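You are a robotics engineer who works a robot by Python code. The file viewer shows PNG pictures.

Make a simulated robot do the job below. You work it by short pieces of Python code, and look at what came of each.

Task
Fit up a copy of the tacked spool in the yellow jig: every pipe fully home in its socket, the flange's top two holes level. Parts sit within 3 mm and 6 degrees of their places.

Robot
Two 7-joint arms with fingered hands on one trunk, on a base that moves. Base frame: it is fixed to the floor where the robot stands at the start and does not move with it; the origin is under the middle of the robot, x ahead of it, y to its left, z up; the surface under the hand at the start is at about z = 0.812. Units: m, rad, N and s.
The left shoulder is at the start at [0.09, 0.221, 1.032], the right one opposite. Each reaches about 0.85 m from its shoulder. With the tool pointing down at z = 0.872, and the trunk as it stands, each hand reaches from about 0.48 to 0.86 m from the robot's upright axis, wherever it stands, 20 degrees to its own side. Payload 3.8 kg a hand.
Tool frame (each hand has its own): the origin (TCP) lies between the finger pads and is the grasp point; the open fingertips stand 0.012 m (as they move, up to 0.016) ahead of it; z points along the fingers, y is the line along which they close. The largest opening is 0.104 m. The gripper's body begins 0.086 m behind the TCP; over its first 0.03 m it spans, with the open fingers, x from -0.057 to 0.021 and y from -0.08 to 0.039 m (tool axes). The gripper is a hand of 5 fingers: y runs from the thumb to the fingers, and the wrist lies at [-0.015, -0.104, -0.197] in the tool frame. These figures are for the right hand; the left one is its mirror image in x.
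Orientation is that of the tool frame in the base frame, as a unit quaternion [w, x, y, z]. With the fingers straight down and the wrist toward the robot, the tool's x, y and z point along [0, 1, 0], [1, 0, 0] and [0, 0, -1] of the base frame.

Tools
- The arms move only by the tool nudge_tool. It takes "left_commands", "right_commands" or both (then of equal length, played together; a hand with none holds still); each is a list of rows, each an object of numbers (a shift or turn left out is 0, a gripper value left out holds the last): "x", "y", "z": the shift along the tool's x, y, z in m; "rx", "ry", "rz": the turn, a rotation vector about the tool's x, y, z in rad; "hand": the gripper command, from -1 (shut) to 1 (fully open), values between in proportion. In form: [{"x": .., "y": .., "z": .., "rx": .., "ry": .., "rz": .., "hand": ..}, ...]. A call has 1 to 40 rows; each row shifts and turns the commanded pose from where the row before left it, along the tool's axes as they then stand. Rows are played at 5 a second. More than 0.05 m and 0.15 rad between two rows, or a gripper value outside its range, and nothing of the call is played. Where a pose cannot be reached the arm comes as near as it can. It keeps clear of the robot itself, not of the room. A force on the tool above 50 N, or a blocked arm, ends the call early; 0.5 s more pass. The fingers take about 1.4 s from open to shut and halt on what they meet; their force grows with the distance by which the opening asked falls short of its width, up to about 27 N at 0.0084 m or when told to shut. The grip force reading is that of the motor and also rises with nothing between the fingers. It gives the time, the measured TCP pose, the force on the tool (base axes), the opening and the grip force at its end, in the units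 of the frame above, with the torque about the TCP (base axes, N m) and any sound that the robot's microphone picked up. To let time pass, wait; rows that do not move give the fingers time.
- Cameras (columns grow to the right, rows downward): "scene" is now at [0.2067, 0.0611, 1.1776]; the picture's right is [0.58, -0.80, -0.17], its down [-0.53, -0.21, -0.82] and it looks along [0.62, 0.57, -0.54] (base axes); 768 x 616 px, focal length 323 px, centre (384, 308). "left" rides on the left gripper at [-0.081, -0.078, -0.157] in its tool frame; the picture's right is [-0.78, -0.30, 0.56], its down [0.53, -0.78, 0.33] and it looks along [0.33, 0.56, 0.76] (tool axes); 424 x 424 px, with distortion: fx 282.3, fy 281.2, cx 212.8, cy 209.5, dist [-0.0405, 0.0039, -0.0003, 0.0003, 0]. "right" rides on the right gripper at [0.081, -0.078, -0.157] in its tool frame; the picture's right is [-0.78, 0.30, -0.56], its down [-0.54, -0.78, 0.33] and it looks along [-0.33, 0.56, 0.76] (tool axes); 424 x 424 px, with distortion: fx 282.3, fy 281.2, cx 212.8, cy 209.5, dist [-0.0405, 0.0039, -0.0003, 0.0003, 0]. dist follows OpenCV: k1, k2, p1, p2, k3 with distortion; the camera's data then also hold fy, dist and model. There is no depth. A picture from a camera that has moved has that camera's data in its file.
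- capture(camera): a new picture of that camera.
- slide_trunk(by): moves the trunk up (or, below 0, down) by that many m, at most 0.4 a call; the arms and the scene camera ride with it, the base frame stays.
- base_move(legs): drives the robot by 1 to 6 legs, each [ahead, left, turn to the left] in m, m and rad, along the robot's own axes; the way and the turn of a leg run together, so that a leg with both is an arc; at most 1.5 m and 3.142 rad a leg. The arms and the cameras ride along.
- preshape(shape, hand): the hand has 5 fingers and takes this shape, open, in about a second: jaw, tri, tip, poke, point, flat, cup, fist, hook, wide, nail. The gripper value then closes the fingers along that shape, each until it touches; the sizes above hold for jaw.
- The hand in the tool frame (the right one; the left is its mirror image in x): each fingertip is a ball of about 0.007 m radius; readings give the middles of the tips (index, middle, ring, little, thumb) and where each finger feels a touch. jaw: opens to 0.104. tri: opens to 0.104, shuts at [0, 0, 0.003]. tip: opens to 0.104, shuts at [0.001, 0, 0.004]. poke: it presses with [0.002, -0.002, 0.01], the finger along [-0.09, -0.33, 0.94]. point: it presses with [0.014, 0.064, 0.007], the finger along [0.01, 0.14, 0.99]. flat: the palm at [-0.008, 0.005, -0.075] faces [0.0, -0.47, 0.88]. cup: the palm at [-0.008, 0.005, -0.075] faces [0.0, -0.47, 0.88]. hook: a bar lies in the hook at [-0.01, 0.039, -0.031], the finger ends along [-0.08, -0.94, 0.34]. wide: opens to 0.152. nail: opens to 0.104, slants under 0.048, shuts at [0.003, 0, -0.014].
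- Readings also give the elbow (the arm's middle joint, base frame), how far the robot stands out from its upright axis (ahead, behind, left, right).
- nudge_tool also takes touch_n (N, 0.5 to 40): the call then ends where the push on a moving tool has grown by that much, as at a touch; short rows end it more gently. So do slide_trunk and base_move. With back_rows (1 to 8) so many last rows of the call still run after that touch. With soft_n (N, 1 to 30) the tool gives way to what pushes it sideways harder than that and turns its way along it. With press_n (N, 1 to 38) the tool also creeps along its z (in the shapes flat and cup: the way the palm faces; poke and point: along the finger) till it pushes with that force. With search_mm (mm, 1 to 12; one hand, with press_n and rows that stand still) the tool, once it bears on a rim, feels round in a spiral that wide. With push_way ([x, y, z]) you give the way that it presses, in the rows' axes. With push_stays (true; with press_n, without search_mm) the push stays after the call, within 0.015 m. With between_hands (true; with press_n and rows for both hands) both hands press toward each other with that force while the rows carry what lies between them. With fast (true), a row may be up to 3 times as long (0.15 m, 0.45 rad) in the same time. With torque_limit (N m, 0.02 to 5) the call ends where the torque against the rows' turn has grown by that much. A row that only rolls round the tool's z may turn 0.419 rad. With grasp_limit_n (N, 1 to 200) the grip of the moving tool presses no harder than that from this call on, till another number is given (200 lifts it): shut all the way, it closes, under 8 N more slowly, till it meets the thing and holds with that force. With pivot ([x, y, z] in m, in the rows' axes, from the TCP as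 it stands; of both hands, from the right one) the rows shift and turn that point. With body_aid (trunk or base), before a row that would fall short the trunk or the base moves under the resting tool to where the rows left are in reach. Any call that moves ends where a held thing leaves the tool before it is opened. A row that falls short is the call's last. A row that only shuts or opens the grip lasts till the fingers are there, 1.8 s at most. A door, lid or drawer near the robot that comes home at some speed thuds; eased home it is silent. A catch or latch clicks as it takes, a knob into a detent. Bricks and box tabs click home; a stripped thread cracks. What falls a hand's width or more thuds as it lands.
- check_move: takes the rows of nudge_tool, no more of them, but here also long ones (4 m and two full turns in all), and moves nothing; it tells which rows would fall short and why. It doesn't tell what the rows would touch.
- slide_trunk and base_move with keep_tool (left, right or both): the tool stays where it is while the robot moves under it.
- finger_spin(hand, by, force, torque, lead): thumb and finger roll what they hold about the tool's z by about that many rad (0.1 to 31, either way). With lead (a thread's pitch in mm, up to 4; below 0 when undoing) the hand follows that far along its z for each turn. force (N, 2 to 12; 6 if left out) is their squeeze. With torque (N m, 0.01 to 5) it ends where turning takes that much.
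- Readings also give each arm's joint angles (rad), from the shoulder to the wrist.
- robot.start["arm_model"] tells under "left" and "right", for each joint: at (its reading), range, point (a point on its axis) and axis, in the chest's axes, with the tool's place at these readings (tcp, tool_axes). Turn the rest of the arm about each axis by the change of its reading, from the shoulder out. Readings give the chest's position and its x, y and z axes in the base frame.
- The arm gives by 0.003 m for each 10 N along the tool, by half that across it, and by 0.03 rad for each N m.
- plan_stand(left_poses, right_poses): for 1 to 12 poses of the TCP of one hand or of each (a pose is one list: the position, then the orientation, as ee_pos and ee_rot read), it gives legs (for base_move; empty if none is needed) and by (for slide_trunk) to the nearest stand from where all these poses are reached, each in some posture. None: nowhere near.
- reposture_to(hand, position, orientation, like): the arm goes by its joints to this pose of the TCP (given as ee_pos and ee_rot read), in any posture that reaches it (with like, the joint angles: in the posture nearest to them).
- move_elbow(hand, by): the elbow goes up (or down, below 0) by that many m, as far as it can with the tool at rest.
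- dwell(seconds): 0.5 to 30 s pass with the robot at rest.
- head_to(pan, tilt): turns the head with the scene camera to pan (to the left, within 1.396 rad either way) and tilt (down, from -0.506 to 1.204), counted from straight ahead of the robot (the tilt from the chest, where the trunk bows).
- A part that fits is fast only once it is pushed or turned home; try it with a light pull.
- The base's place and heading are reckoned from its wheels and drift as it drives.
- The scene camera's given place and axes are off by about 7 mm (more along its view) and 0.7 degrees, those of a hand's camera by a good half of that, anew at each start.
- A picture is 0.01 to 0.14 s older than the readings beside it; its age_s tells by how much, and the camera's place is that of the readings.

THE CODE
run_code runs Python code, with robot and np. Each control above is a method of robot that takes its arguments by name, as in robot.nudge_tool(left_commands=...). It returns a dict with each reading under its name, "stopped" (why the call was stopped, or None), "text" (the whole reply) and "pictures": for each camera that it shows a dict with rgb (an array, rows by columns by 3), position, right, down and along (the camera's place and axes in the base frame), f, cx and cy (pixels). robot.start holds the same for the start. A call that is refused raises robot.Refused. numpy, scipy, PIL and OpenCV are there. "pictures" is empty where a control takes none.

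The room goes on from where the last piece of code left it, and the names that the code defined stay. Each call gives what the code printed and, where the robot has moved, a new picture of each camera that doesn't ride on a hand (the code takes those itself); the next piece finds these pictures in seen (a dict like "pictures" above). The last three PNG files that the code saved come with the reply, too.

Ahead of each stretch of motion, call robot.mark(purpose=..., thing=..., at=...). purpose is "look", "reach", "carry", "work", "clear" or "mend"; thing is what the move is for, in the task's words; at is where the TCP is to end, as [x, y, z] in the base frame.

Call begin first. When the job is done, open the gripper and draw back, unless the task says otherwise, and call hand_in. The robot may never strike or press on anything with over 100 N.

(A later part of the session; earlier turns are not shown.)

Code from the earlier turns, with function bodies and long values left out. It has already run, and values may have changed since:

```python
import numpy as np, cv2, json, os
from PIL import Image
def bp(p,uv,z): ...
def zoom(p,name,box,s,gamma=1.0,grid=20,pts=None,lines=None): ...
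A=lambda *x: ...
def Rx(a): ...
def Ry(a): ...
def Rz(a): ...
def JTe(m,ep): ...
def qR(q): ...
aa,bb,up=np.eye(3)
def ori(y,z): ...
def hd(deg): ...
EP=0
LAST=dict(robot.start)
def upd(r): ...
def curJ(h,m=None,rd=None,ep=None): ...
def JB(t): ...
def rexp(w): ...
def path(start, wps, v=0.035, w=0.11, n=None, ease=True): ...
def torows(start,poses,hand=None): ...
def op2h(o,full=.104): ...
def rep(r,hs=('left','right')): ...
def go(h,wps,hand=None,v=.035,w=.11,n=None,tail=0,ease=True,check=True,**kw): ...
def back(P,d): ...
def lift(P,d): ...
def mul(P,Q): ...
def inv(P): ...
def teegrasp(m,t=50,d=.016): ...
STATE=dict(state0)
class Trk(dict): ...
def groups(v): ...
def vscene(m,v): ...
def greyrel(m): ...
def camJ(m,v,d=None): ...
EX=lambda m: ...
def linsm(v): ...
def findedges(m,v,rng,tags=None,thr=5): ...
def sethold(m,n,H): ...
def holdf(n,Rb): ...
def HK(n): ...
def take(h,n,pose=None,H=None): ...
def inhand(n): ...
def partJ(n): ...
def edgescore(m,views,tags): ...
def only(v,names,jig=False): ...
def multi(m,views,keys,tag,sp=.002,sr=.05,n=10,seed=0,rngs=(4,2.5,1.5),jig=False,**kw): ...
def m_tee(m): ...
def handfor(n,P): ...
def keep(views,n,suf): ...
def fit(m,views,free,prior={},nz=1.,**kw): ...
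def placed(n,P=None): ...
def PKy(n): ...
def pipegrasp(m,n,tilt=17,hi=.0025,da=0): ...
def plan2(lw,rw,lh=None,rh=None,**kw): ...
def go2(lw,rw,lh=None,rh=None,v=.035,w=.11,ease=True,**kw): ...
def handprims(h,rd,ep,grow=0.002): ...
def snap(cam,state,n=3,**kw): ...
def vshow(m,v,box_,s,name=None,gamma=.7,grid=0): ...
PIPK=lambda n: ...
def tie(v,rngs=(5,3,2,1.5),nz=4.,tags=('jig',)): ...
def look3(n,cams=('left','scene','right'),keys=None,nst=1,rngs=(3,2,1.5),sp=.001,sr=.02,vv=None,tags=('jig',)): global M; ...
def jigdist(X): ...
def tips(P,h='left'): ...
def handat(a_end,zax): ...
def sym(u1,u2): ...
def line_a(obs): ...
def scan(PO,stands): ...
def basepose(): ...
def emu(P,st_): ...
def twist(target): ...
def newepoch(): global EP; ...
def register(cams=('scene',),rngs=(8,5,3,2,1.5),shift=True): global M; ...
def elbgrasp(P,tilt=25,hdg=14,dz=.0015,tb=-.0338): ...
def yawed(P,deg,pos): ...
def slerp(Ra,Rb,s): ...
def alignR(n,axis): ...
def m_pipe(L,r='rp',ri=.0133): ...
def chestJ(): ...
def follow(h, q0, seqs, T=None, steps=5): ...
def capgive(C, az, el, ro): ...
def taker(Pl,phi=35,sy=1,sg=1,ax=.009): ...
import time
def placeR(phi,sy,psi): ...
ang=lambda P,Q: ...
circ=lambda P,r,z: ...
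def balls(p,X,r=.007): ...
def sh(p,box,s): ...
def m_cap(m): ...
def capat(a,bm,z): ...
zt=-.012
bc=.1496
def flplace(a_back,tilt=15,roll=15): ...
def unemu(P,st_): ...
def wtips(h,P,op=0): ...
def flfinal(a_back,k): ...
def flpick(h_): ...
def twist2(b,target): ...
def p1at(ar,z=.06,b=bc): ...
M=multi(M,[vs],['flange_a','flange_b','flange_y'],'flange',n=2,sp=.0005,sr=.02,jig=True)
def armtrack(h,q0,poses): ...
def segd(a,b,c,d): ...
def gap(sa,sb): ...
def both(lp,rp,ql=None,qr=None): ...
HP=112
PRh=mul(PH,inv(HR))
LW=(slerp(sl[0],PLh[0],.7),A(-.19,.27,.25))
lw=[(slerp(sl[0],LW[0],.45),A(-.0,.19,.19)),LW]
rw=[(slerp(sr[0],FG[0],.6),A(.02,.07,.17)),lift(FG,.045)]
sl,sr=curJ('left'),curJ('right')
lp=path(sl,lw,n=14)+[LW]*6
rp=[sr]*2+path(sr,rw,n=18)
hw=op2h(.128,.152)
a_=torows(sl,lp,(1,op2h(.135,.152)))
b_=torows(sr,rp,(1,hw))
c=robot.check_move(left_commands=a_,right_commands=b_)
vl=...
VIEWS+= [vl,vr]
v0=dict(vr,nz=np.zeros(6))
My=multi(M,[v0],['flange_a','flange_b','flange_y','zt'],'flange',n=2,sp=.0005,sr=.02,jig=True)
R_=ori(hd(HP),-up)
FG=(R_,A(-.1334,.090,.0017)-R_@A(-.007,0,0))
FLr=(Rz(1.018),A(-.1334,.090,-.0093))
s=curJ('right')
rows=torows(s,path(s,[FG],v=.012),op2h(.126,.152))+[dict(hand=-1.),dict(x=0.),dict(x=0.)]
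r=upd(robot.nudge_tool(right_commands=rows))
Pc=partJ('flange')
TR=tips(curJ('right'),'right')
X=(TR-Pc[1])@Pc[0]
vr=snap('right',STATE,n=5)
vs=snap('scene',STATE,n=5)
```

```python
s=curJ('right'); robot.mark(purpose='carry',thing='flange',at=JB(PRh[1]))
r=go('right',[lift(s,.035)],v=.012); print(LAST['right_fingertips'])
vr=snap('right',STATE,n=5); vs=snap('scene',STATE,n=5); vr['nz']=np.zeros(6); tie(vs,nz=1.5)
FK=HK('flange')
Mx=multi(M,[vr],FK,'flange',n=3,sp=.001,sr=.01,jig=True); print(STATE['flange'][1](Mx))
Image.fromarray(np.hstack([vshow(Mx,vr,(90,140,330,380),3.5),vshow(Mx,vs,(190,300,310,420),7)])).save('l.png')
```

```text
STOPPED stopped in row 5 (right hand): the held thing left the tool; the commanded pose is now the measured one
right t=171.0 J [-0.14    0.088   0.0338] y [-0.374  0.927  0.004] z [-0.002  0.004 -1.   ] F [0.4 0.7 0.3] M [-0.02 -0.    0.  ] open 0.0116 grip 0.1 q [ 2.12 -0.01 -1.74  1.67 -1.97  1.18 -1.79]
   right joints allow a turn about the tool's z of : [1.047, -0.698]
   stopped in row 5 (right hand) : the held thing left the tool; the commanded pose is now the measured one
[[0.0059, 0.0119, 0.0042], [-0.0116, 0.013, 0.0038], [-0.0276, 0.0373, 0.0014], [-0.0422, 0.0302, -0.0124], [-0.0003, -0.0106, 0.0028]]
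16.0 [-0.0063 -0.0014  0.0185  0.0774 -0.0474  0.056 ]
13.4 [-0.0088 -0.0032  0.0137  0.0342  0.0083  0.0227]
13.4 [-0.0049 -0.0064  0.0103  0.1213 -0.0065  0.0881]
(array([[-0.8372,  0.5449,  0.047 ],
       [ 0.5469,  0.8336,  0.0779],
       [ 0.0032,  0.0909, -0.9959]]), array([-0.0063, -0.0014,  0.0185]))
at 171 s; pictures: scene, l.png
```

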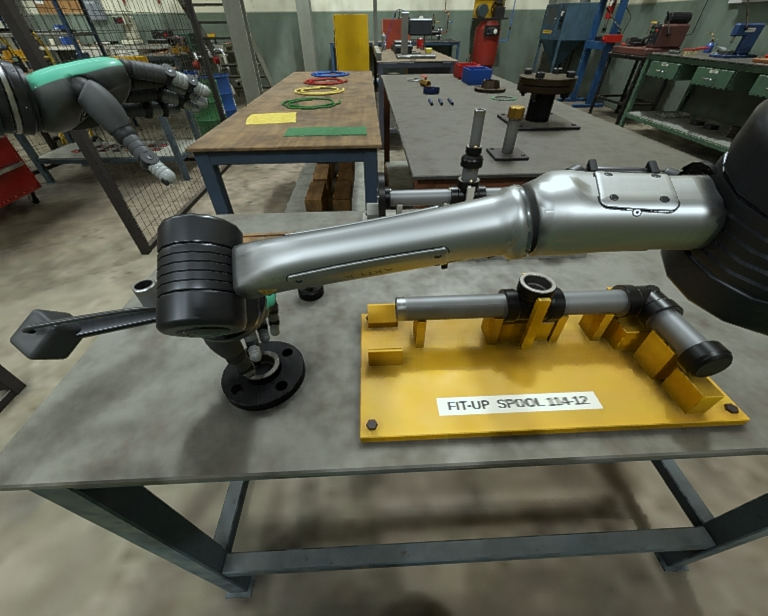

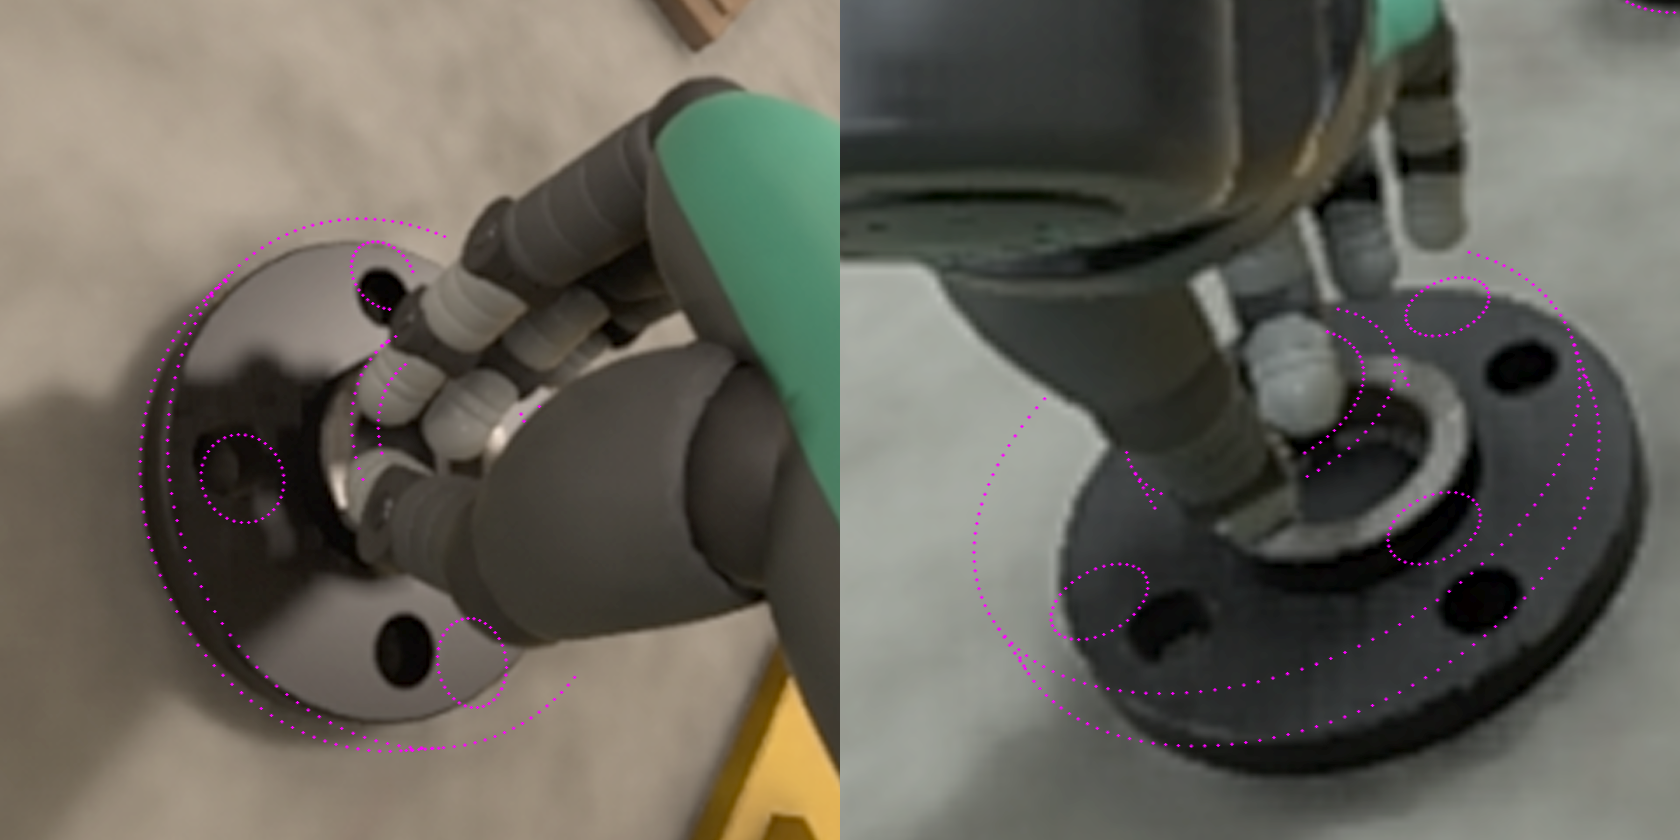

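```python
STATE['flange']=None
vr=snap('right',STATE,n=6); vs=snap('scene',STATE,n=6); tie(vs,nz=1.5); vr['nz']=np.zeros(6)
print(bp(camJ(M,vs),np.array([263.,374.]),.002))
M['flange_a'],M['flange_b']=-.131,.105
KF=['flange_a','flange_b','flange_y']
M=multi(M,[vs],KF,'flange',n=8,sp=.002,sr=.1,jig=True)
My=multi(dict(M,zt=-.0093),[vr],KF+['zt'],'flange',n=4,sp=.001,sr=.02,jig=True)
print(np.degrees(M['flange_y']))
Image.fromarray(np.hstack([vshow(My,vr,(90,140,330,380),3.5),vshow(M,vs,(200,310,320,430),7)])).save('l.png')
```

```text
[-0.13    0.0936  0.002 ]
89.4 [-0.1312  0.0999  0.8306]
67.4 [-0.1312  0.0999  1.2215]
67.3 [-0.1312  0.0999  1.2225]
67.3 [-0.1312  0.0999  1.2228]
45.3 [-0.1316  0.0975  0.8314 -0.0084]
45.3 [-0.1316  0.0975  0.8314 -0.0084]
45.3 [-0.1316  0.0975  0.8315 -0.0084]
45.2 [-0.1315  0.0976  0.8316 -0.0086]
47.58989603330592
at 171 s; pictures: l.png
```

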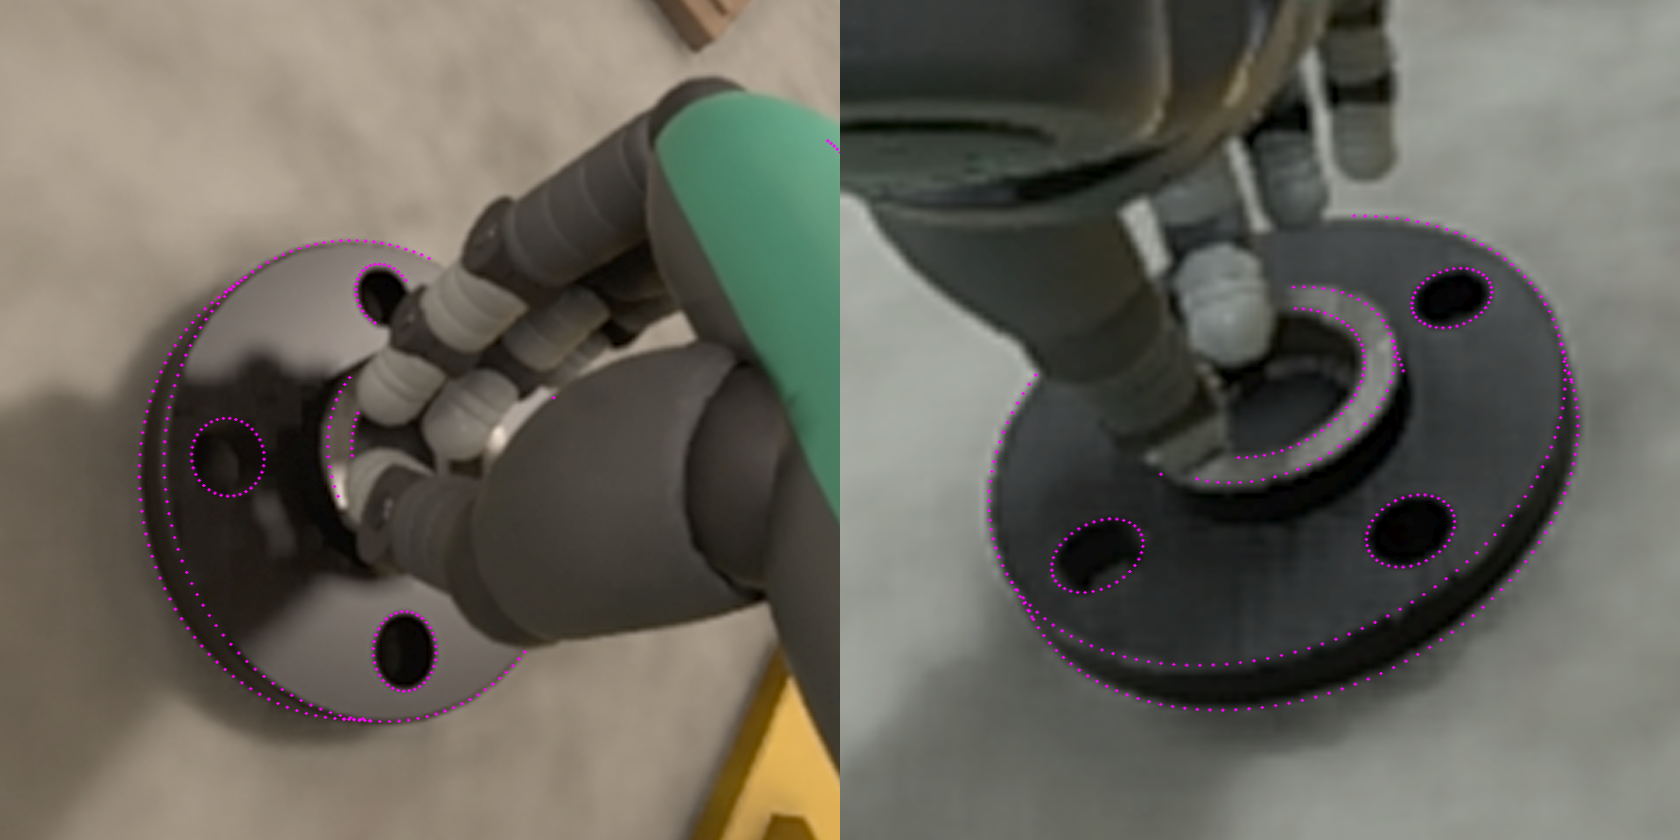

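```python
t0=time.time(); rs=np.random.RandomState(3)
FP=A(M['flange_a'],M['flange_b'],zt); FL0=(Rz(M['flange_y']),FP); hole=np.degrees(M['flange_y'])
def hubgrip(h_): return ori(hd(h_),-up),FP+A(0,0,.0236)
def upright(C,face,k):
    # flange pose with its back's middle at C, hub toward heading face; local direction 45+90k degrees points up
    n=hd(face); R=np.c_[up,np.cross(n,up),n]@Rz(-np.radians(45+90*k)); return R,np.asarray(C)
def pinch(Pf,tx=0,ty=0,r=.038):
    n=Pf[0][:,2]; R=ori(n,-up); R=R@Rx(np.radians(tx))@Ry(np.radians(ty)); return R,Pf[1]+.0073*n+r*up-.0035*R[:,2]
ql=np.array(LAST['left_joint angles']); qr=np.array(LAST['right_joint angles']); sl,sr=curJ('left'),curJ('right')
for h_ in(52,62,132,142,152):
    G=hubgrip(h_); m,q,tr,e=follow('right',qr,[[sr,lift(G,.02),G]],steps=6); print(h_,m,q)
rho=52
for h_,k in((hole-45+rho,1),(hole+45+rho,2)):
    G=hubgrip(h_); HR=mul(inv(G),FL0); cs=[(C,f) for C in(A(-.2,.08,.085),A(-.15,.08,.085),A(-.2,.14,.085),A(-.15,.14,.1),A(-.1,.14,.14),A(-.15,.18,.1)) for f in(15,0,-20,-40)]
    PR=[mul(upright(C,f,k),inv(HR)) for C,f in cs]
    m,q,tr,e=follow('right',qr,[[sr,G,lift(G,.01),P,back(P,.03)] for P in PR],steps=8)
    ml,q2,tl_,el=follow('left',ql,[[sl,lift(pinch(upright(C,f,k)),.04),pinch(upright(C,f,k)),pinch(upright(A(.015,bc,.068),0,k)),pinch(upright(A(.037,bc,.06),0,k))] for C,f in cs],steps=8)
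    print('h',h_,'y',PR[1][0][:,1],'x',PR[1][0][:,0])
    for i,(C,f) in enumerate(cs): print(C,f,'mR %.2f tR %.2f elbR %.2f | mL %.2f tL %.2f elbL %.2f'%(m[i],tr[i],e[i],ml[i],tl_[i],el[i]))
```

```text
52 [0.0171] [[ 2.1266 -0.3844 -1.8287  1.2088 -1.7605  1.6757 -1.0128]]
62 [0.0852] [[ 2.1352 -0.3162 -1.8201  1.3214 -1.8195  1.5963 -1.1125]]
132 [0.4108] [[ 2.0294  0.0931 -1.7413  1.647  -1.9173  0.9475 -2.2363]]
142 [0.4192] [[ 2.011   0.1185 -1.7309  1.6205 -1.8052  0.8694 -2.4972]]
152 [0.1943] [[ 1.9559  0.1348 -1.6819  1.5756 -1.6867  0.853  -2.7958]]
h 54.58989603330592 y [ 0.      0.788  -0.6157] x [0.     0.6157 0.788 ]
[-0.2    0.08   0.085] 15 mR 0.04 tR 2.20 elbR 0.12 | mL 0.47 tL 1.84 elbL 0.18
[-0.2    0.08   0.085] 0 mR 0.04 tR 2.46 elbR 0.04 | mL 0.34 tL 2.03 elbL 0.18
[-0.2    0.08   0.085] -20 mR -0.02 tR 2.65 elbR 0.22 | mL 0.18 tL 2.39 elbL 0.17
[-0.2    0.08   0.085] -40 mR 0.04 tR 3.05 elbR 0.28 | mL 0.04 tL 3.03 elbL 0.16
[-0.15   0.08   0.085] 15 mR 0.04 tR 2.24 elbR 0.12 | mL 0.48 tL 1.67 elbL 0.19
[-0.15   0.08   0.085] 0 mR 0.04 tR 2.48 elbR 0.04 | mL 0.39 tL 1.82 elbL 0.18
[-0.15   0.08   0.085] -20 mR -0.03 tR 2.53 elbR 0.16 | mL 0.24 tL 2.14 elbL 0.17
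[-0.15   0.08   0.085] -40 mR 0.04 tR 3.09 elbR 0.28 | mL 0.10 tL 2.79 elbL 0.16
[-0.2    0.14   0.085] 15 mR 0.04 tR 2.17 elbR 0.12 | mL 0.42 tL 1.75 elbL 0.19
[-0.2    0.14   0.085] 0 mR 0.04 tR 2.25 elbR 0.08 | mL 0.30 tL 1.98 elbL 0.18
[-0.2    0.14   0.085] -20 mR -0.01 tR 2.39 elbR 0.16 | mL 0.15 tL 2.54 elbL 0.17
[-0.2    0.14   0.085] -40 mR 0.04 tR 2.94 elbR 0.28 | mL 0.00 tL 3.22 elbL 0.17
[-0.15  0.14  0.1 ] 15 mR 0.04 tR 2.16 elbR 0.12 | mL 0.45 tL 1.57 elbL 0.19
[-0.15  0.14  0.1 ] 0 mR 0.04 tR 2.24 elbR 0.09 | mL 0.34 tL 1.76 elbL 0.18
[-0.15  0.14  0.1 ] -20 mR 0.00 tR 2.49 elbR 0.11 | mL 0.18 tL 2.30 elbL 0.17
[-0.15  0.14  0.1 ] -40 mR 0.04 tR 2.92 elbR 0.28 | mL 0.03 tL 2.98 elbL 0.17
[-0.1   0.14  0.14] 15 mR 0.04 tR 2.15 elbR 0.13 | mL 0.43 tL 1.41 elbL 0.19
[-0.1   0.14  0.14] 0 mR 0.04 tR 2.22 elbR 0.14 | mL 0.33 tL 1.54 elbL 0.19
[-0.1   0.14  0.14] -20 mR 0.04 tR 2.39 elbR 0.12 | mL 0.18 tL 2.07 elbL 0.18
[-0.1   0.14  0.14] -40 mR 0.04 tR 2.75 elbR 0.28 | mL 0.03 tL 2.75 elbL 0.17
[-0.15  0.18  0.1 ] 15 mR 0.04 tR 2.17 elbR 0.11 | mL 0.43 tL 1.51 elbL 0.19
[-0.15  0.18  0.1 ] 0 mR 0.04 tR 2.19 elbR 0.12 | mL 0.31 tL 1.76 elbL 0.18
[-0.15  0.18  0.1 ] -20 mR 0.04 tR 2.38 elbR 0.10 | mL 0.15 tL 2.46 elbL 0.18
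[-0.15  0.18  0.1 ] -40 mR 0.04 tR 2.82 elbR 0.27 | mL -0.00 tL 3.17 elbL 0.17
h 144.58989603330593 y [ 0.      0.788  -0.6157] x [0.     0.6157 0.788 ]
[-0.2    0.08   0.085] 15 mR 0.41 tR 2.49 elbR 0.12 | mL 0.47 tL 1.84 elbL 0.18
[-0.2    0.08   0.085] 0 mR 0.29 tR 2.99 elbR 0.03 | mL 0.34 tL 2.03 elbL 0.18
[-0.2    0.08   0.085] -20 mR -0.04 tR 4.14 elbR 0.07 | mL 0.18 tL 2.39 elbL 0.17
[-0.2    0.08   0.085] -40 mR -0.03 tR 4.60 elbR 0.12 | mL 0.04 tL 3.03 elbL 0.16
[-0.15   0.08   0.085] 15 mR 0.41 tR 2.36 elbR 0.12 | mL 0.48 tL 1.67 elbL 0.19
[-0.15   0.08   0.085] 0 mR 0.39 tR 2.98 elbR 0.03 | mL 0.39 tL 1.82 elbL 0.18
[-0.15   0.08   0.085] -20 mR -0.04 tR 3.81 elbR 0.05 | mL 0.24 tL 2.14 elbL 0.17
[-0.15   0.08   0.085] -40 mR -0.04 tR 4.64 elbR 0.10 | mL 0.10 tL 2.79 elbL 0.16
[-0.2    0.14   0.085] 15 mR 0.41 tR 2.11 elbR 0.12 | mL 0.42 tL 1.75 elbL 0.19
[-0.2    0.14   0.085] 0 mR 0.41 tR 2.87 elbR 0.07 | mL 0.30 tL 1.98 elbL 0.18
[-0.2    0.14   0.085] -20 mR -0.02 tR 3.75 elbR 0.07 | mL 0.15 tL 2.54 elbL 0.17
[-0.2    0.14   0.085] -40 mR -0.03 tR 4.49 elbR 0.11 | mL 0.00 tL 3.22 elbL 0.17
[-0.15  0.14  0.1 ] 15 mR 0.41 tR 2.06 elbR 0.12 | mL 0.45 tL 1.57 elbL 0.19
[-0.15  0.14  0.1 ] 0 mR 0.41 tR 2.85 elbR 0.09 | mL 0.34 tL 1.76 elbL 0.18
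[-0.15  0.14  0.1 ] -20 mR -0.01 tR 3.40 elbR 0.06 | mL 0.18 tL 2.30 elbL 0.17
[-0.15  0.14  0.1 ] -40 mR -0.02 tR 4.46 elbR 0.11 | mL 0.03 tL 2.98 elbL 0.17
[-0.1   0.14  0.14] 15 mR 0.41 tR 2.05 elbR 0.13 | mL 0.43 tL 1.41 elbL 0.19
[-0.1   0.14  0.14] 0 mR 0.41 tR 2.79 elbR 0.14 | mL 0.33 tL 1.54 elbL 0.19
[-0.1   0.14  0.14] -20 mR 0.15 tR 3.32 elbR 0.09 | mL 0.18 tL 2.07 elbL 0.18
[-0.1   0.14  0.14] -40 mR -0.01 tR 4.32 elbR 0.11 | mL 0.03 tL 2.75 elbL 0.17
[-0.15  0.18  0.1 ] 15 mR 0.41 tR 1.92 elbR 0.11 | mL 0.43 tL 1.51 elbL 0.19
[-0.15  0.18  0.1 ] 0 mR 0.41 tR 2.71 elbR 0.12 | mL 0.31 tL 1.76 elbL 0.18
[-0.15  0.18  0.1 ] -20 mR 0.05 tR 3.29 elbR 0.06 | mL 0.15 tL 2.46 elbL 0.18
[-0.15  0.18  0.1 ] -40 mR -0.02 tR 4.36 elbR 0.11 | mL -0.00 tL 3.17 elbL 0.17
at 171 s; pictures: none, as the robot has not moved
```

```python
HH=hole+45+52; G=hubgrip(HH)
robot.mark(purpose='mend',thing='flange',at=JB(G[1]))
r=upd(robot.preshape(shape='tri',hand='right'))
r=go('right',[(G[0],A(-.1314,.0985,.033))],hand=(1,op2h(.062)))
print(LAST['right_fingertips'])
vr=snap('right',STATE,n=6); vr['nz']=np.zeros(6)
My=multi(dict(M,zt=-.0093),[vr],KF+['zt'],'flange',n=4,sp=.001,sr=.02,jig=True)
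Mz=multi(My,[vr],['FH','Fh','Ft','FR','ri'],'flange',n=2,sp=.0005,jig=True)
vshow(Mz,vr,(90,160,300,370),4.5,'l.png')
```

```text
right t=174.2 J [-0.1309  0.0981  0.0343] y [-0.815  0.579  0.   ] z [ 0.001  0.002 -1.   ] F [-0.3  0.2  0.6] M [ 0.01 -0.    0.  ] open 0.0609 grip 0.0 q [ 2.03  0.13 -1.69  1.62 -1.74  0.9  -2.58]
   right joints allow a turn about the tool's z of : [1.745, -0.175]
[[0.0084, 0.0367, 0.0041], [-0.0084, 0.0361, 0.0034], [-0.0252, -0.0069, -0.0561], [-0.0368, -0.0075, -0.0616], [0.0, -0.0378, 0.0028]]
68.6 [-0.1288  0.0978  0.8351 -0.009 ]
68.6 [-0.1288  0.0978  0.8345 -0.009 ]
68.6 [-0.1288  0.0978  0.8345 -0.009 ]
68.5 [-0.1288  0.0979  0.8346 -0.009 ]
69.4 [0.0265 0.0233 0.0146 0.0534 0.0179]
69.4 [0.0265 0.0233 0.0146 0.0534 0.0179]
at 174 s; pictures: scene, l.png
```

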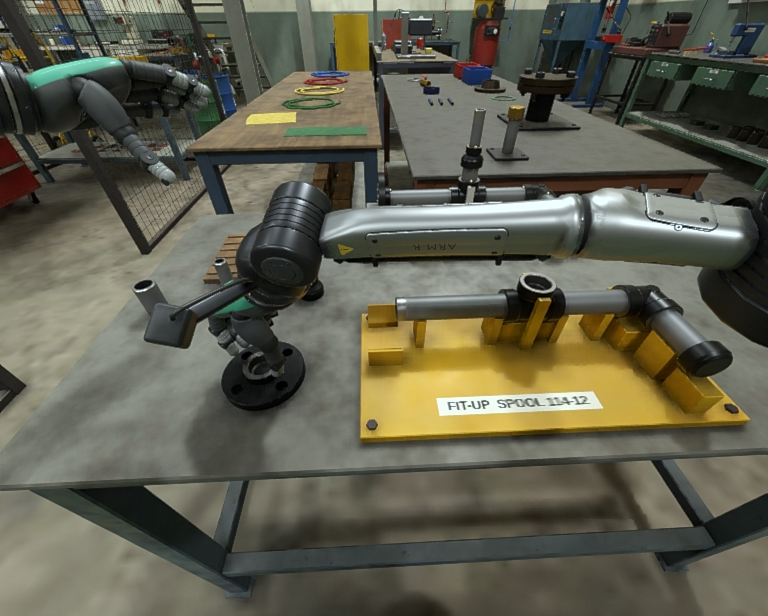

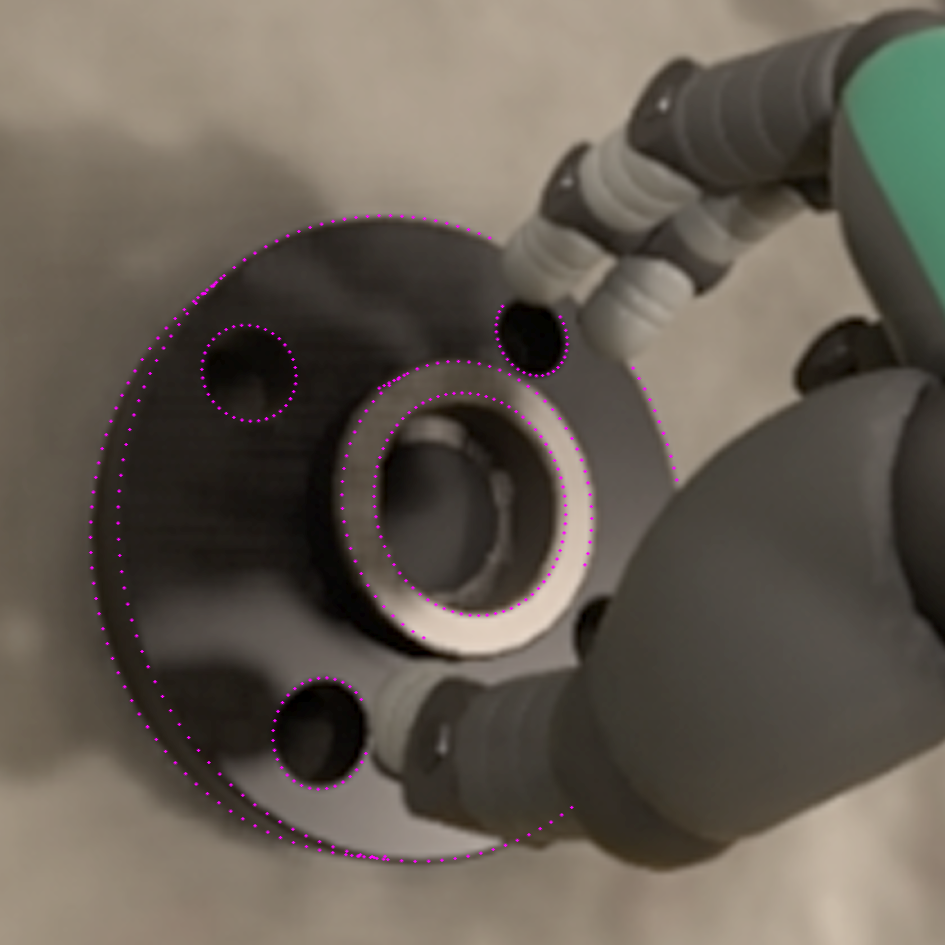

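```python
s=curJ('right'); FLr=(Rz(.8345),A(-.1288,.0978,-.009))
r=go('right',[(G[0],A(-.1288,.0978,.022)),(G[0],A(-.1288,.0978,.010))],hand=op2h(.058),v=.004,touch_n=4,ease=False)
print(LAST['right_fingertips'])
r=upd(robot.nudge_tool(right_commands=[dict(hand=-1.),dict(x=0.),dict(x=0.)])); rep(r,('right',)); print(LAST['right_fingertips'])
take('right','flange',pose=FLr); print(inhand('flange'))
Pc=partJ('flange'); TR=tips(curJ('right'),'right')[[0,1,4]]; X=(TR-Pc[1])@Pc[0]; print('tips r,h',np.c_[np.hypot(X[:,0],X[:,1]),X[:,2]])
vr=snap('right',STATE,n=5); vs=snap('scene',STATE,n=5); vr['nz']=np.zeros(6); tie(vs,nz=1.5)
Image.fromarray(np.hstack([vshow(M,vr,(90,150,300,360),4),vshow(M,vs,(200,310,320,430),7)])).save('l.png')
```

```text
STOPPED stopped in row 7 (right hand): the force on the tool changed by as much as was asked; the commanded pose now lies on the row's line, as far along as the tool got
right t=176.2 J [-0.1294  0.097   0.0158] y [-0.815  0.579  0.005] z [-0.002  0.005 -1.   ] F [ 0.7 -1.3  1.9] M [0.06 0.04 0.04] open 0.0569 grip 0.1 q [ 2.    0.14 -1.71  1.63 -1.78  0.87 -2.56]
   right_touch : [None, [-0.0113, 0.0356, 0.0123], None, None, None]
   right joints allow a turn about the tool's z of : [1.745, -0.175]
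   stopped in row 7 (right hand) : the force on the tool changed by as much as was asked; the commanded pose now lies on the row's line, as far along as the tool got
[[0.0073, 0.0363, 0.0044], [-0.0088, 0.0357, 0.0043], [-0.0248, -0.0066, -0.0546], [-0.0362, -0.0074, -0.0607], [0.0, -0.0378, 0.0028]]
right t=177.6 J [-0.1294  0.0974  0.0158] y [-0.814  0.581  0.004] z [-0.003  0.004 -1.   ] F [-0.6  0.5  1. ] M [-0.01 -0.03  0.04] open 0.0417 grip 27.0 q [ 2.    0.14 -1.71  1.63 -1.78  0.87 -2.56]
   left_mean force : [0.24, -0.07, -0.14]
   right_mean force : [0.62, 0.78, 2.09]
   right_touch : [[0.0082, 0.025, 0.0039], [-0.0077, 0.0239, 0.0039], None, None, [-0.0008, -0.023, 0.0027]]
   right joints allow a turn about the tool's z of : [1.745, -0.175]
[[0.009, 0.028, 0.0042], [-0.0091, 0.0279, 0.0039], [-0.0248, -0.0068, -0.0579], [-0.0359, -0.0068, -0.0638], [-0.0005, -0.0261, 0.0032]]
(array([[-0.9932, -0.1161, -0.0014],
       [-0.1161,  0.9932,  0.0043],
       [ 0.0009,  0.0044, -1.    ]]), array([-0.0006, -0.0004,  0.0248]))
tips r,h [[0.0299 0.0207]
 [0.0294 0.021 ]
 [0.0258 0.0215]]
at 178 s; pictures: scene, l.png
```

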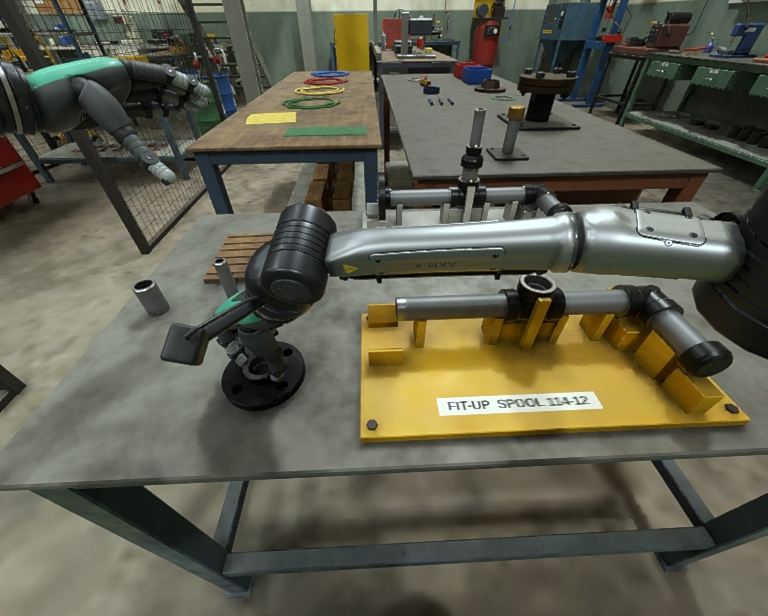

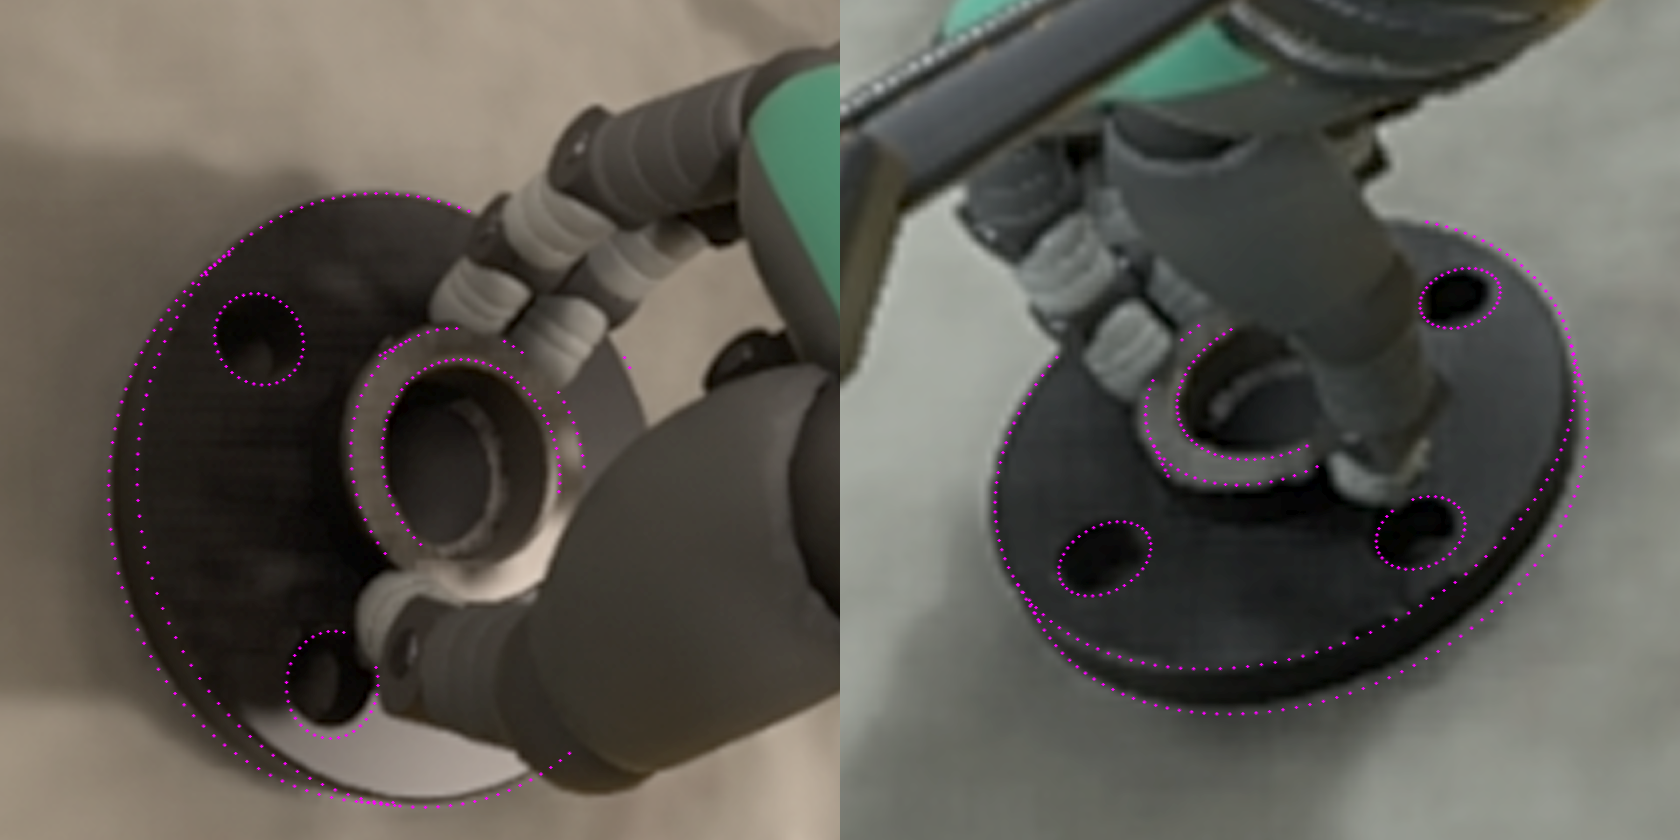

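```python
vr0=vr
r=upd(robot.nudge_tool(right_commands=[dict(z=-.0012)]*6+[dict(x=0.)]*2)); rep(r,('right',)); print(LAST['right_fingertips'])
vr=snap('right',STATE,n=5); vs=snap('scene',STATE,n=5); vr['nz']=np.zeros(6); tie(vs,nz=1.5)
Image.fromarray(np.hstack([vshow(M,vr,(90,150,300,360),4),vshow(M,vs,(200,310,320,430),7)])).save('l.png')
```

```text
right t=179.5 J [-0.1278  0.098   0.019 ] y [-0.814  0.581 -0.002] z [ 0.002 -0.001 -1.   ] F [-0.6  0.1 -9.2] M [ 0.01 -0.03  0.  ] open 0.0358 grip 26.9 q [ 2.01  0.14 -1.7   1.63 -1.77  0.88 -2.57]
   left_mean force : [-0.25, 0.24, 0.07]
   right_mean force : [-0.11, -0.09, -9.11]
   right_touch : [[0.0077, 0.024, 0.0038], [-0.0067, 0.0243, 0.0046], None, None, [-0.0001, -0.023, 0.0032]]
   right joints allow a turn about the tool's z of : [1.745, -0.175]
[[0.009, 0.028, 0.0042], [-0.0091, 0.0279, 0.0039], [-0.0246, -0.0034, -0.0657], [-0.037, -0.005, -0.0699], [-0.0005, -0.0261, 0.0032]]
at 180 s; pictures: scene, l.png
```

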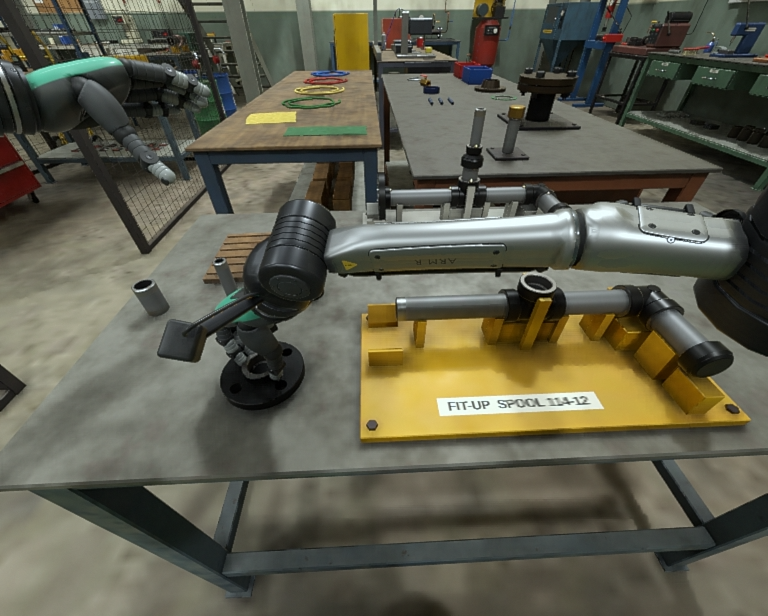

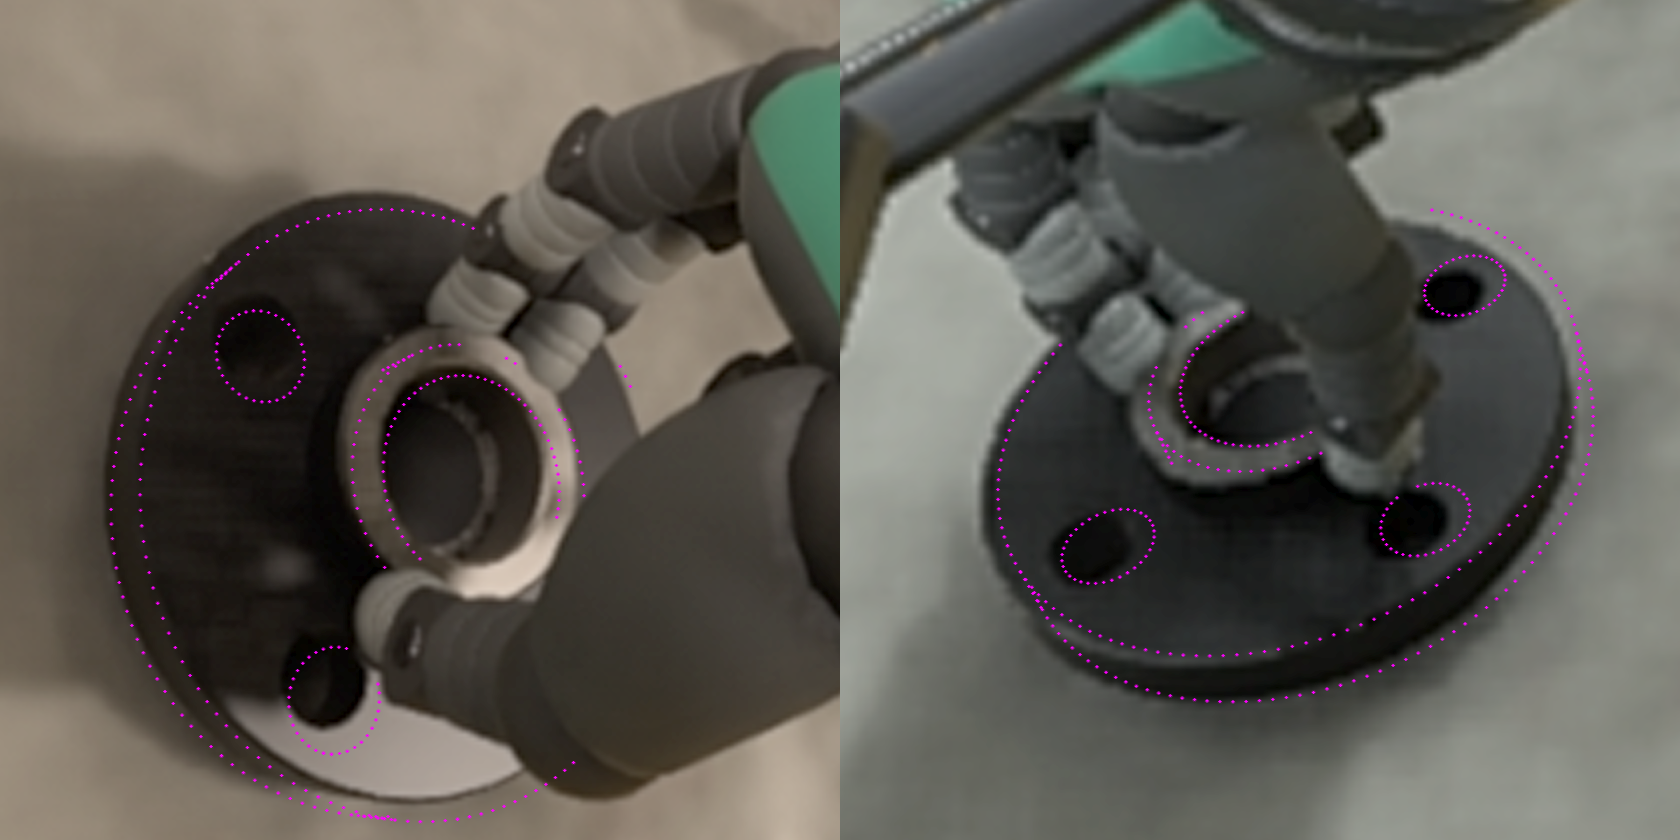

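```python
r=robot.capture(camera='right'); print({k:r[k] for k in r if k not in('pictures','text')}); print(r['text'][:600])
vr2=snap('right',STATE,n=5); vr2['nz']=np.zeros(6)
print(vr0['p']['position'],vr['p']['position'],vr2['p']['position'],LAST['right_ee_pos'])
def flow(p,q,box):
    x0,y0,x1,y1=box; g=lambda p:cv2.cvtColor(p['rgb'],cv2.COLOR_RGB2GRAY).astype(np.float32)[y0:y1,x0:x1]
    W=np.eye(2,3,dtype=np.float32); cc,W=cv2.findTransformECC(g(p),g(q),W,cv2.MOTION_TRANSLATION,(3,100,1e-6),None,1); return W[:,2],cc
for nm,bx in(('hub',(170,236,232,290)),('rimL',(110,230,135,310)),('rimT',(150,190,200,210)),('rimB',(160,335,215,358)),('finger',(205,185,245,225))):
    print(nm,flow(vr0['p'],vr['p'],bx),flow(vr['p'],vr2['p'],bx))
```

```text
{'stopped': None, 'taken': ''}
taken
[0.3011 0.411  0.9834] [0.3005 0.4124 0.9885] [0.3005 0.4124 0.9885] [0.4011, 0.461, 0.8307]
hub (array([-1.272,  1.133], dtype=float32), 0.8499344352441421) (array([ 0.0007, -0.0016], dtype=float32), 0.9998687577064739)
rimL (array([-1.7014,  0.1791], dtype=float32), 0.9902670736206046) (array([-0.0121,  0.0055], dtype=float32), 0.9991045574483967)
rimT (array([-1.706 , -0.0302], dtype=float32), 0.9944891388550242) (array([-0.0095,  0.0045], dtype=float32), 0.999862334033686)
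rimB (array([-2.1768,  0.1861], dtype=float32), 0.9324441681453027) (array([ 0.0048, -0.0001], dtype=float32), 0.9997856974213272)
finger (array([-0.6   ,  0.4043], dtype=float32), 0.9919221246061913) (array([0.0016, 0.002 ], dtype=float32), 0.999852956427125)
at 180 s; pictures: none, as the robot has not moved
```

```python
r=upd(robot.dwell(seconds=1.0)); rep(r,('right',)); print(LAST['right_fingertips'])
vr3=snap('right',STATE,n=5); vr3['nz']=np.zeros(6); print(vr3['p']['position'])
for nm,bx in(('hub',(170,236,232,290)),('rimL',(110,230,135,310)),('rimT',(150,190,200,210)),('rimB',(160,335,215,358)),('finger',(205,185,245,225))):
    print(nm,flow(vr2['p'],vr3['p'],bx))
```

```text
right t=180.5 J [-0.1278  0.098   0.0189] y [-0.814  0.581 -0.002] z [ 0.002 -0.001 -1.   ] F [ 0.2  0.2 -8.9] M [-0.01  0.01 -0.01] open 0.0359 grip 26.7 q [ 2.01  0.14 -1.7   1.63 -1.77  0.88 -2.57]
   left_mean force : [0.0, 0.1, 0.24]
   right_mean force : [-0.27, 0.04, -9.15]
   right_touch : [[0.008, 0.0241, 0.0042], [-0.0073, 0.024, 0.0045], None, None, [-0.0003, -0.0232, 0.0023]]
[[0.009, 0.028, 0.0042], [-0.0088, 0.0284, 0.004], [-0.0246, -0.0034, -0.0657], [-0.037, -0.005, -0.0699], [-0.0014, -0.0274, 0.0031]]
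[0.3005 0.4124 0.9884]
hub (array([0.172 , 0.1113], dtype=float32), 0.9945478478941225)
rimL (array([ 0.306 , -0.0013], dtype=float32), 0.99682315686437)
rimT (array([0.079 , 0.1407], dtype=float32), 0.9989066001794961)
rimB (array([0.1863, 0.0482], dtype=float32), 0.9930434006490444)
finger (array([-0.3256, -0.0747], dtype=float32), 0.9885432009641592)
at 180 s; pictures: scene
```

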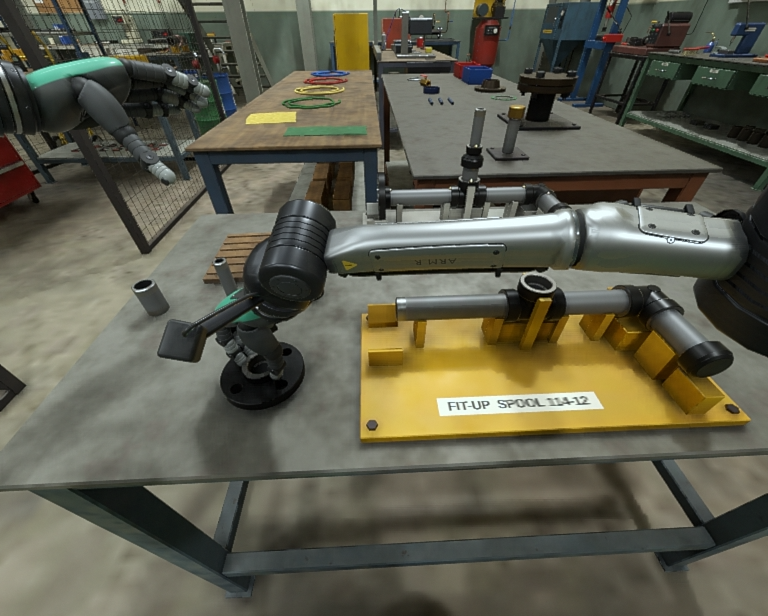

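```python
def camtool(v):
    h=v['p']['cam']; R=qR(v['rd'][h+'_ee_rot']); t=np.array(v['rd'][h+'_ee_pos']); p=v['p']
    return (np.array(p['position'])-t)@R, np.array([p['right'],p['down'],p['along']])@R
for v in [vr0,vr,vr3]+[w for w in VIEWS if w['p']['cam']=='right']: c=camtool(v); print(c[0],c[1][2],c[1][0])
for v in [w for w in VIEWS if w['p']['cam']=='left']: c=camtool(v); print('L',c[0],c[1][2],c[1][0])
```

```text
[ 0.0793 -0.0773 -0.1563] [-0.3322  0.555   0.7627] [-0.7763  0.2985 -0.5554]
[ 0.0819 -0.0762 -0.1577] [-0.3354  0.5574  0.7594] [-0.7752  0.2946 -0.5588]
[ 0.0819 -0.0762 -0.1577] [-0.3353  0.5574  0.7595] [-0.7753  0.2947 -0.5587]
Traceback (most recent call last):
  File "code117", line 4, in <module>
    for v in [vr0,vr,vr3]+[w for w in VIEWS if w['p']['cam']=='right']: c=camtool(v); print(c[0],c[1][2],c[1][0])
                                                                          ~~~~~~~^^^
  File "code117", line 2, in camtool
    h=v['p']['cam']; R=qR(v['rd'][h+'_ee_rot']); t=np.array(v['rd'][h+'_ee_pos']); p=v['p']
                          ~^^^^^^
KeyError: 'rd'
at 180 s; pictures: none, as the robot has not moved
```

```python
for v in [w for w in VIEWS if w['p']['cam']!='scene' and 'rd' in w]: c=camtool(v); print(v['p']['cam'],c[0],c[1][2],c[1][0])
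def nominal(v):
    # the hand camera's pose taken from the hand's reading and its mount
    h=v['p']['cam']; sx=1 if h=='right' else -1; R=qR(v['rd'][h+'_ee_rot']); t=np.array(v['rd'][h+'_ee_pos'])
    w=dict(v); p=dict(v['p']); p['position']=t+R@A(.081*sx,-.078,-.157); w['p']=p; w['nz']=np.zeros(6); return w
vn=nominal(vr3); FK=HK('flange'); M['flange_hz']+=.003
Mx=multi(M,[vn],FK,'flange',n=5,sp=.001,sr=.01,jig=True); print(STATE['flange'][1](Mx))
vshow(Mx,vn,(90,150,300,370),4,'l.png')
```

```text
left [-0.0825 -0.079  -0.1579] [0.3363 0.5563 0.7599] [-0.7745 -0.2957  0.5593]
left [-0.0829 -0.0777 -0.1575] [0.334  0.5534 0.763 ] [-0.7769 -0.2967  0.5553]
left [-0.0799 -0.0782 -0.1571] [0.3349 0.5552 0.7613] [-0.7756 -0.2962  0.5573]
left [-0.0821 -0.0778 -0.1582] [0.3349 0.5552 0.7612] [-0.7771 -0.294   0.5564]
right [ 0.0807 -0.0779 -0.1567] [-0.3356  0.5552  0.761 ] [-0.7747  0.2969 -0.5582]
left [-0.0816 -0.0766 -0.1577] [0.334  0.5562 0.761 ] [-0.7756 -0.2966  0.5573]
right [ 0.0805 -0.0775 -0.1575] [-0.3322  0.5573  0.761 ] [-0.7766  0.2962 -0.5559]
left [-0.081  -0.0781 -0.1577] [0.333  0.5566 0.7611] [-0.7751 -0.298   0.5571]
right [ 0.0817 -0.0778 -0.1583] [-0.3317  0.5557  0.7623] [-0.7775  0.2968 -0.5546]
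left [-0.081  -0.0773 -0.1556] [0.336  0.556  0.7602] [-0.7755 -0.2949  0.5583]
right [ 0.081  -0.0778 -0.1568] [-0.3334  0.5556  0.7617] [-0.7763  0.2968 -0.5562]
49.3 [ 0.0016  0.0006  0.026   0.0008  0.0393 -0.0295]
49.3 [ 0.0016  0.0006  0.026   0.0008  0.0392 -0.0295]
49.3 [ 0.0016  0.0006  0.026   0.0009  0.0392 -0.0294]
49.3 [ 0.0016  0.0006  0.0261  0.001   0.0395 -0.0295]
(array([[-0.9954, -0.0864, -0.0405],
       [-0.0867,  0.9962,  0.0056],
       [ 0.0398,  0.0091, -0.9992]]), array([0.0016, 0.0006, 0.026 ]))
at 180 s; pictures: l.png
```

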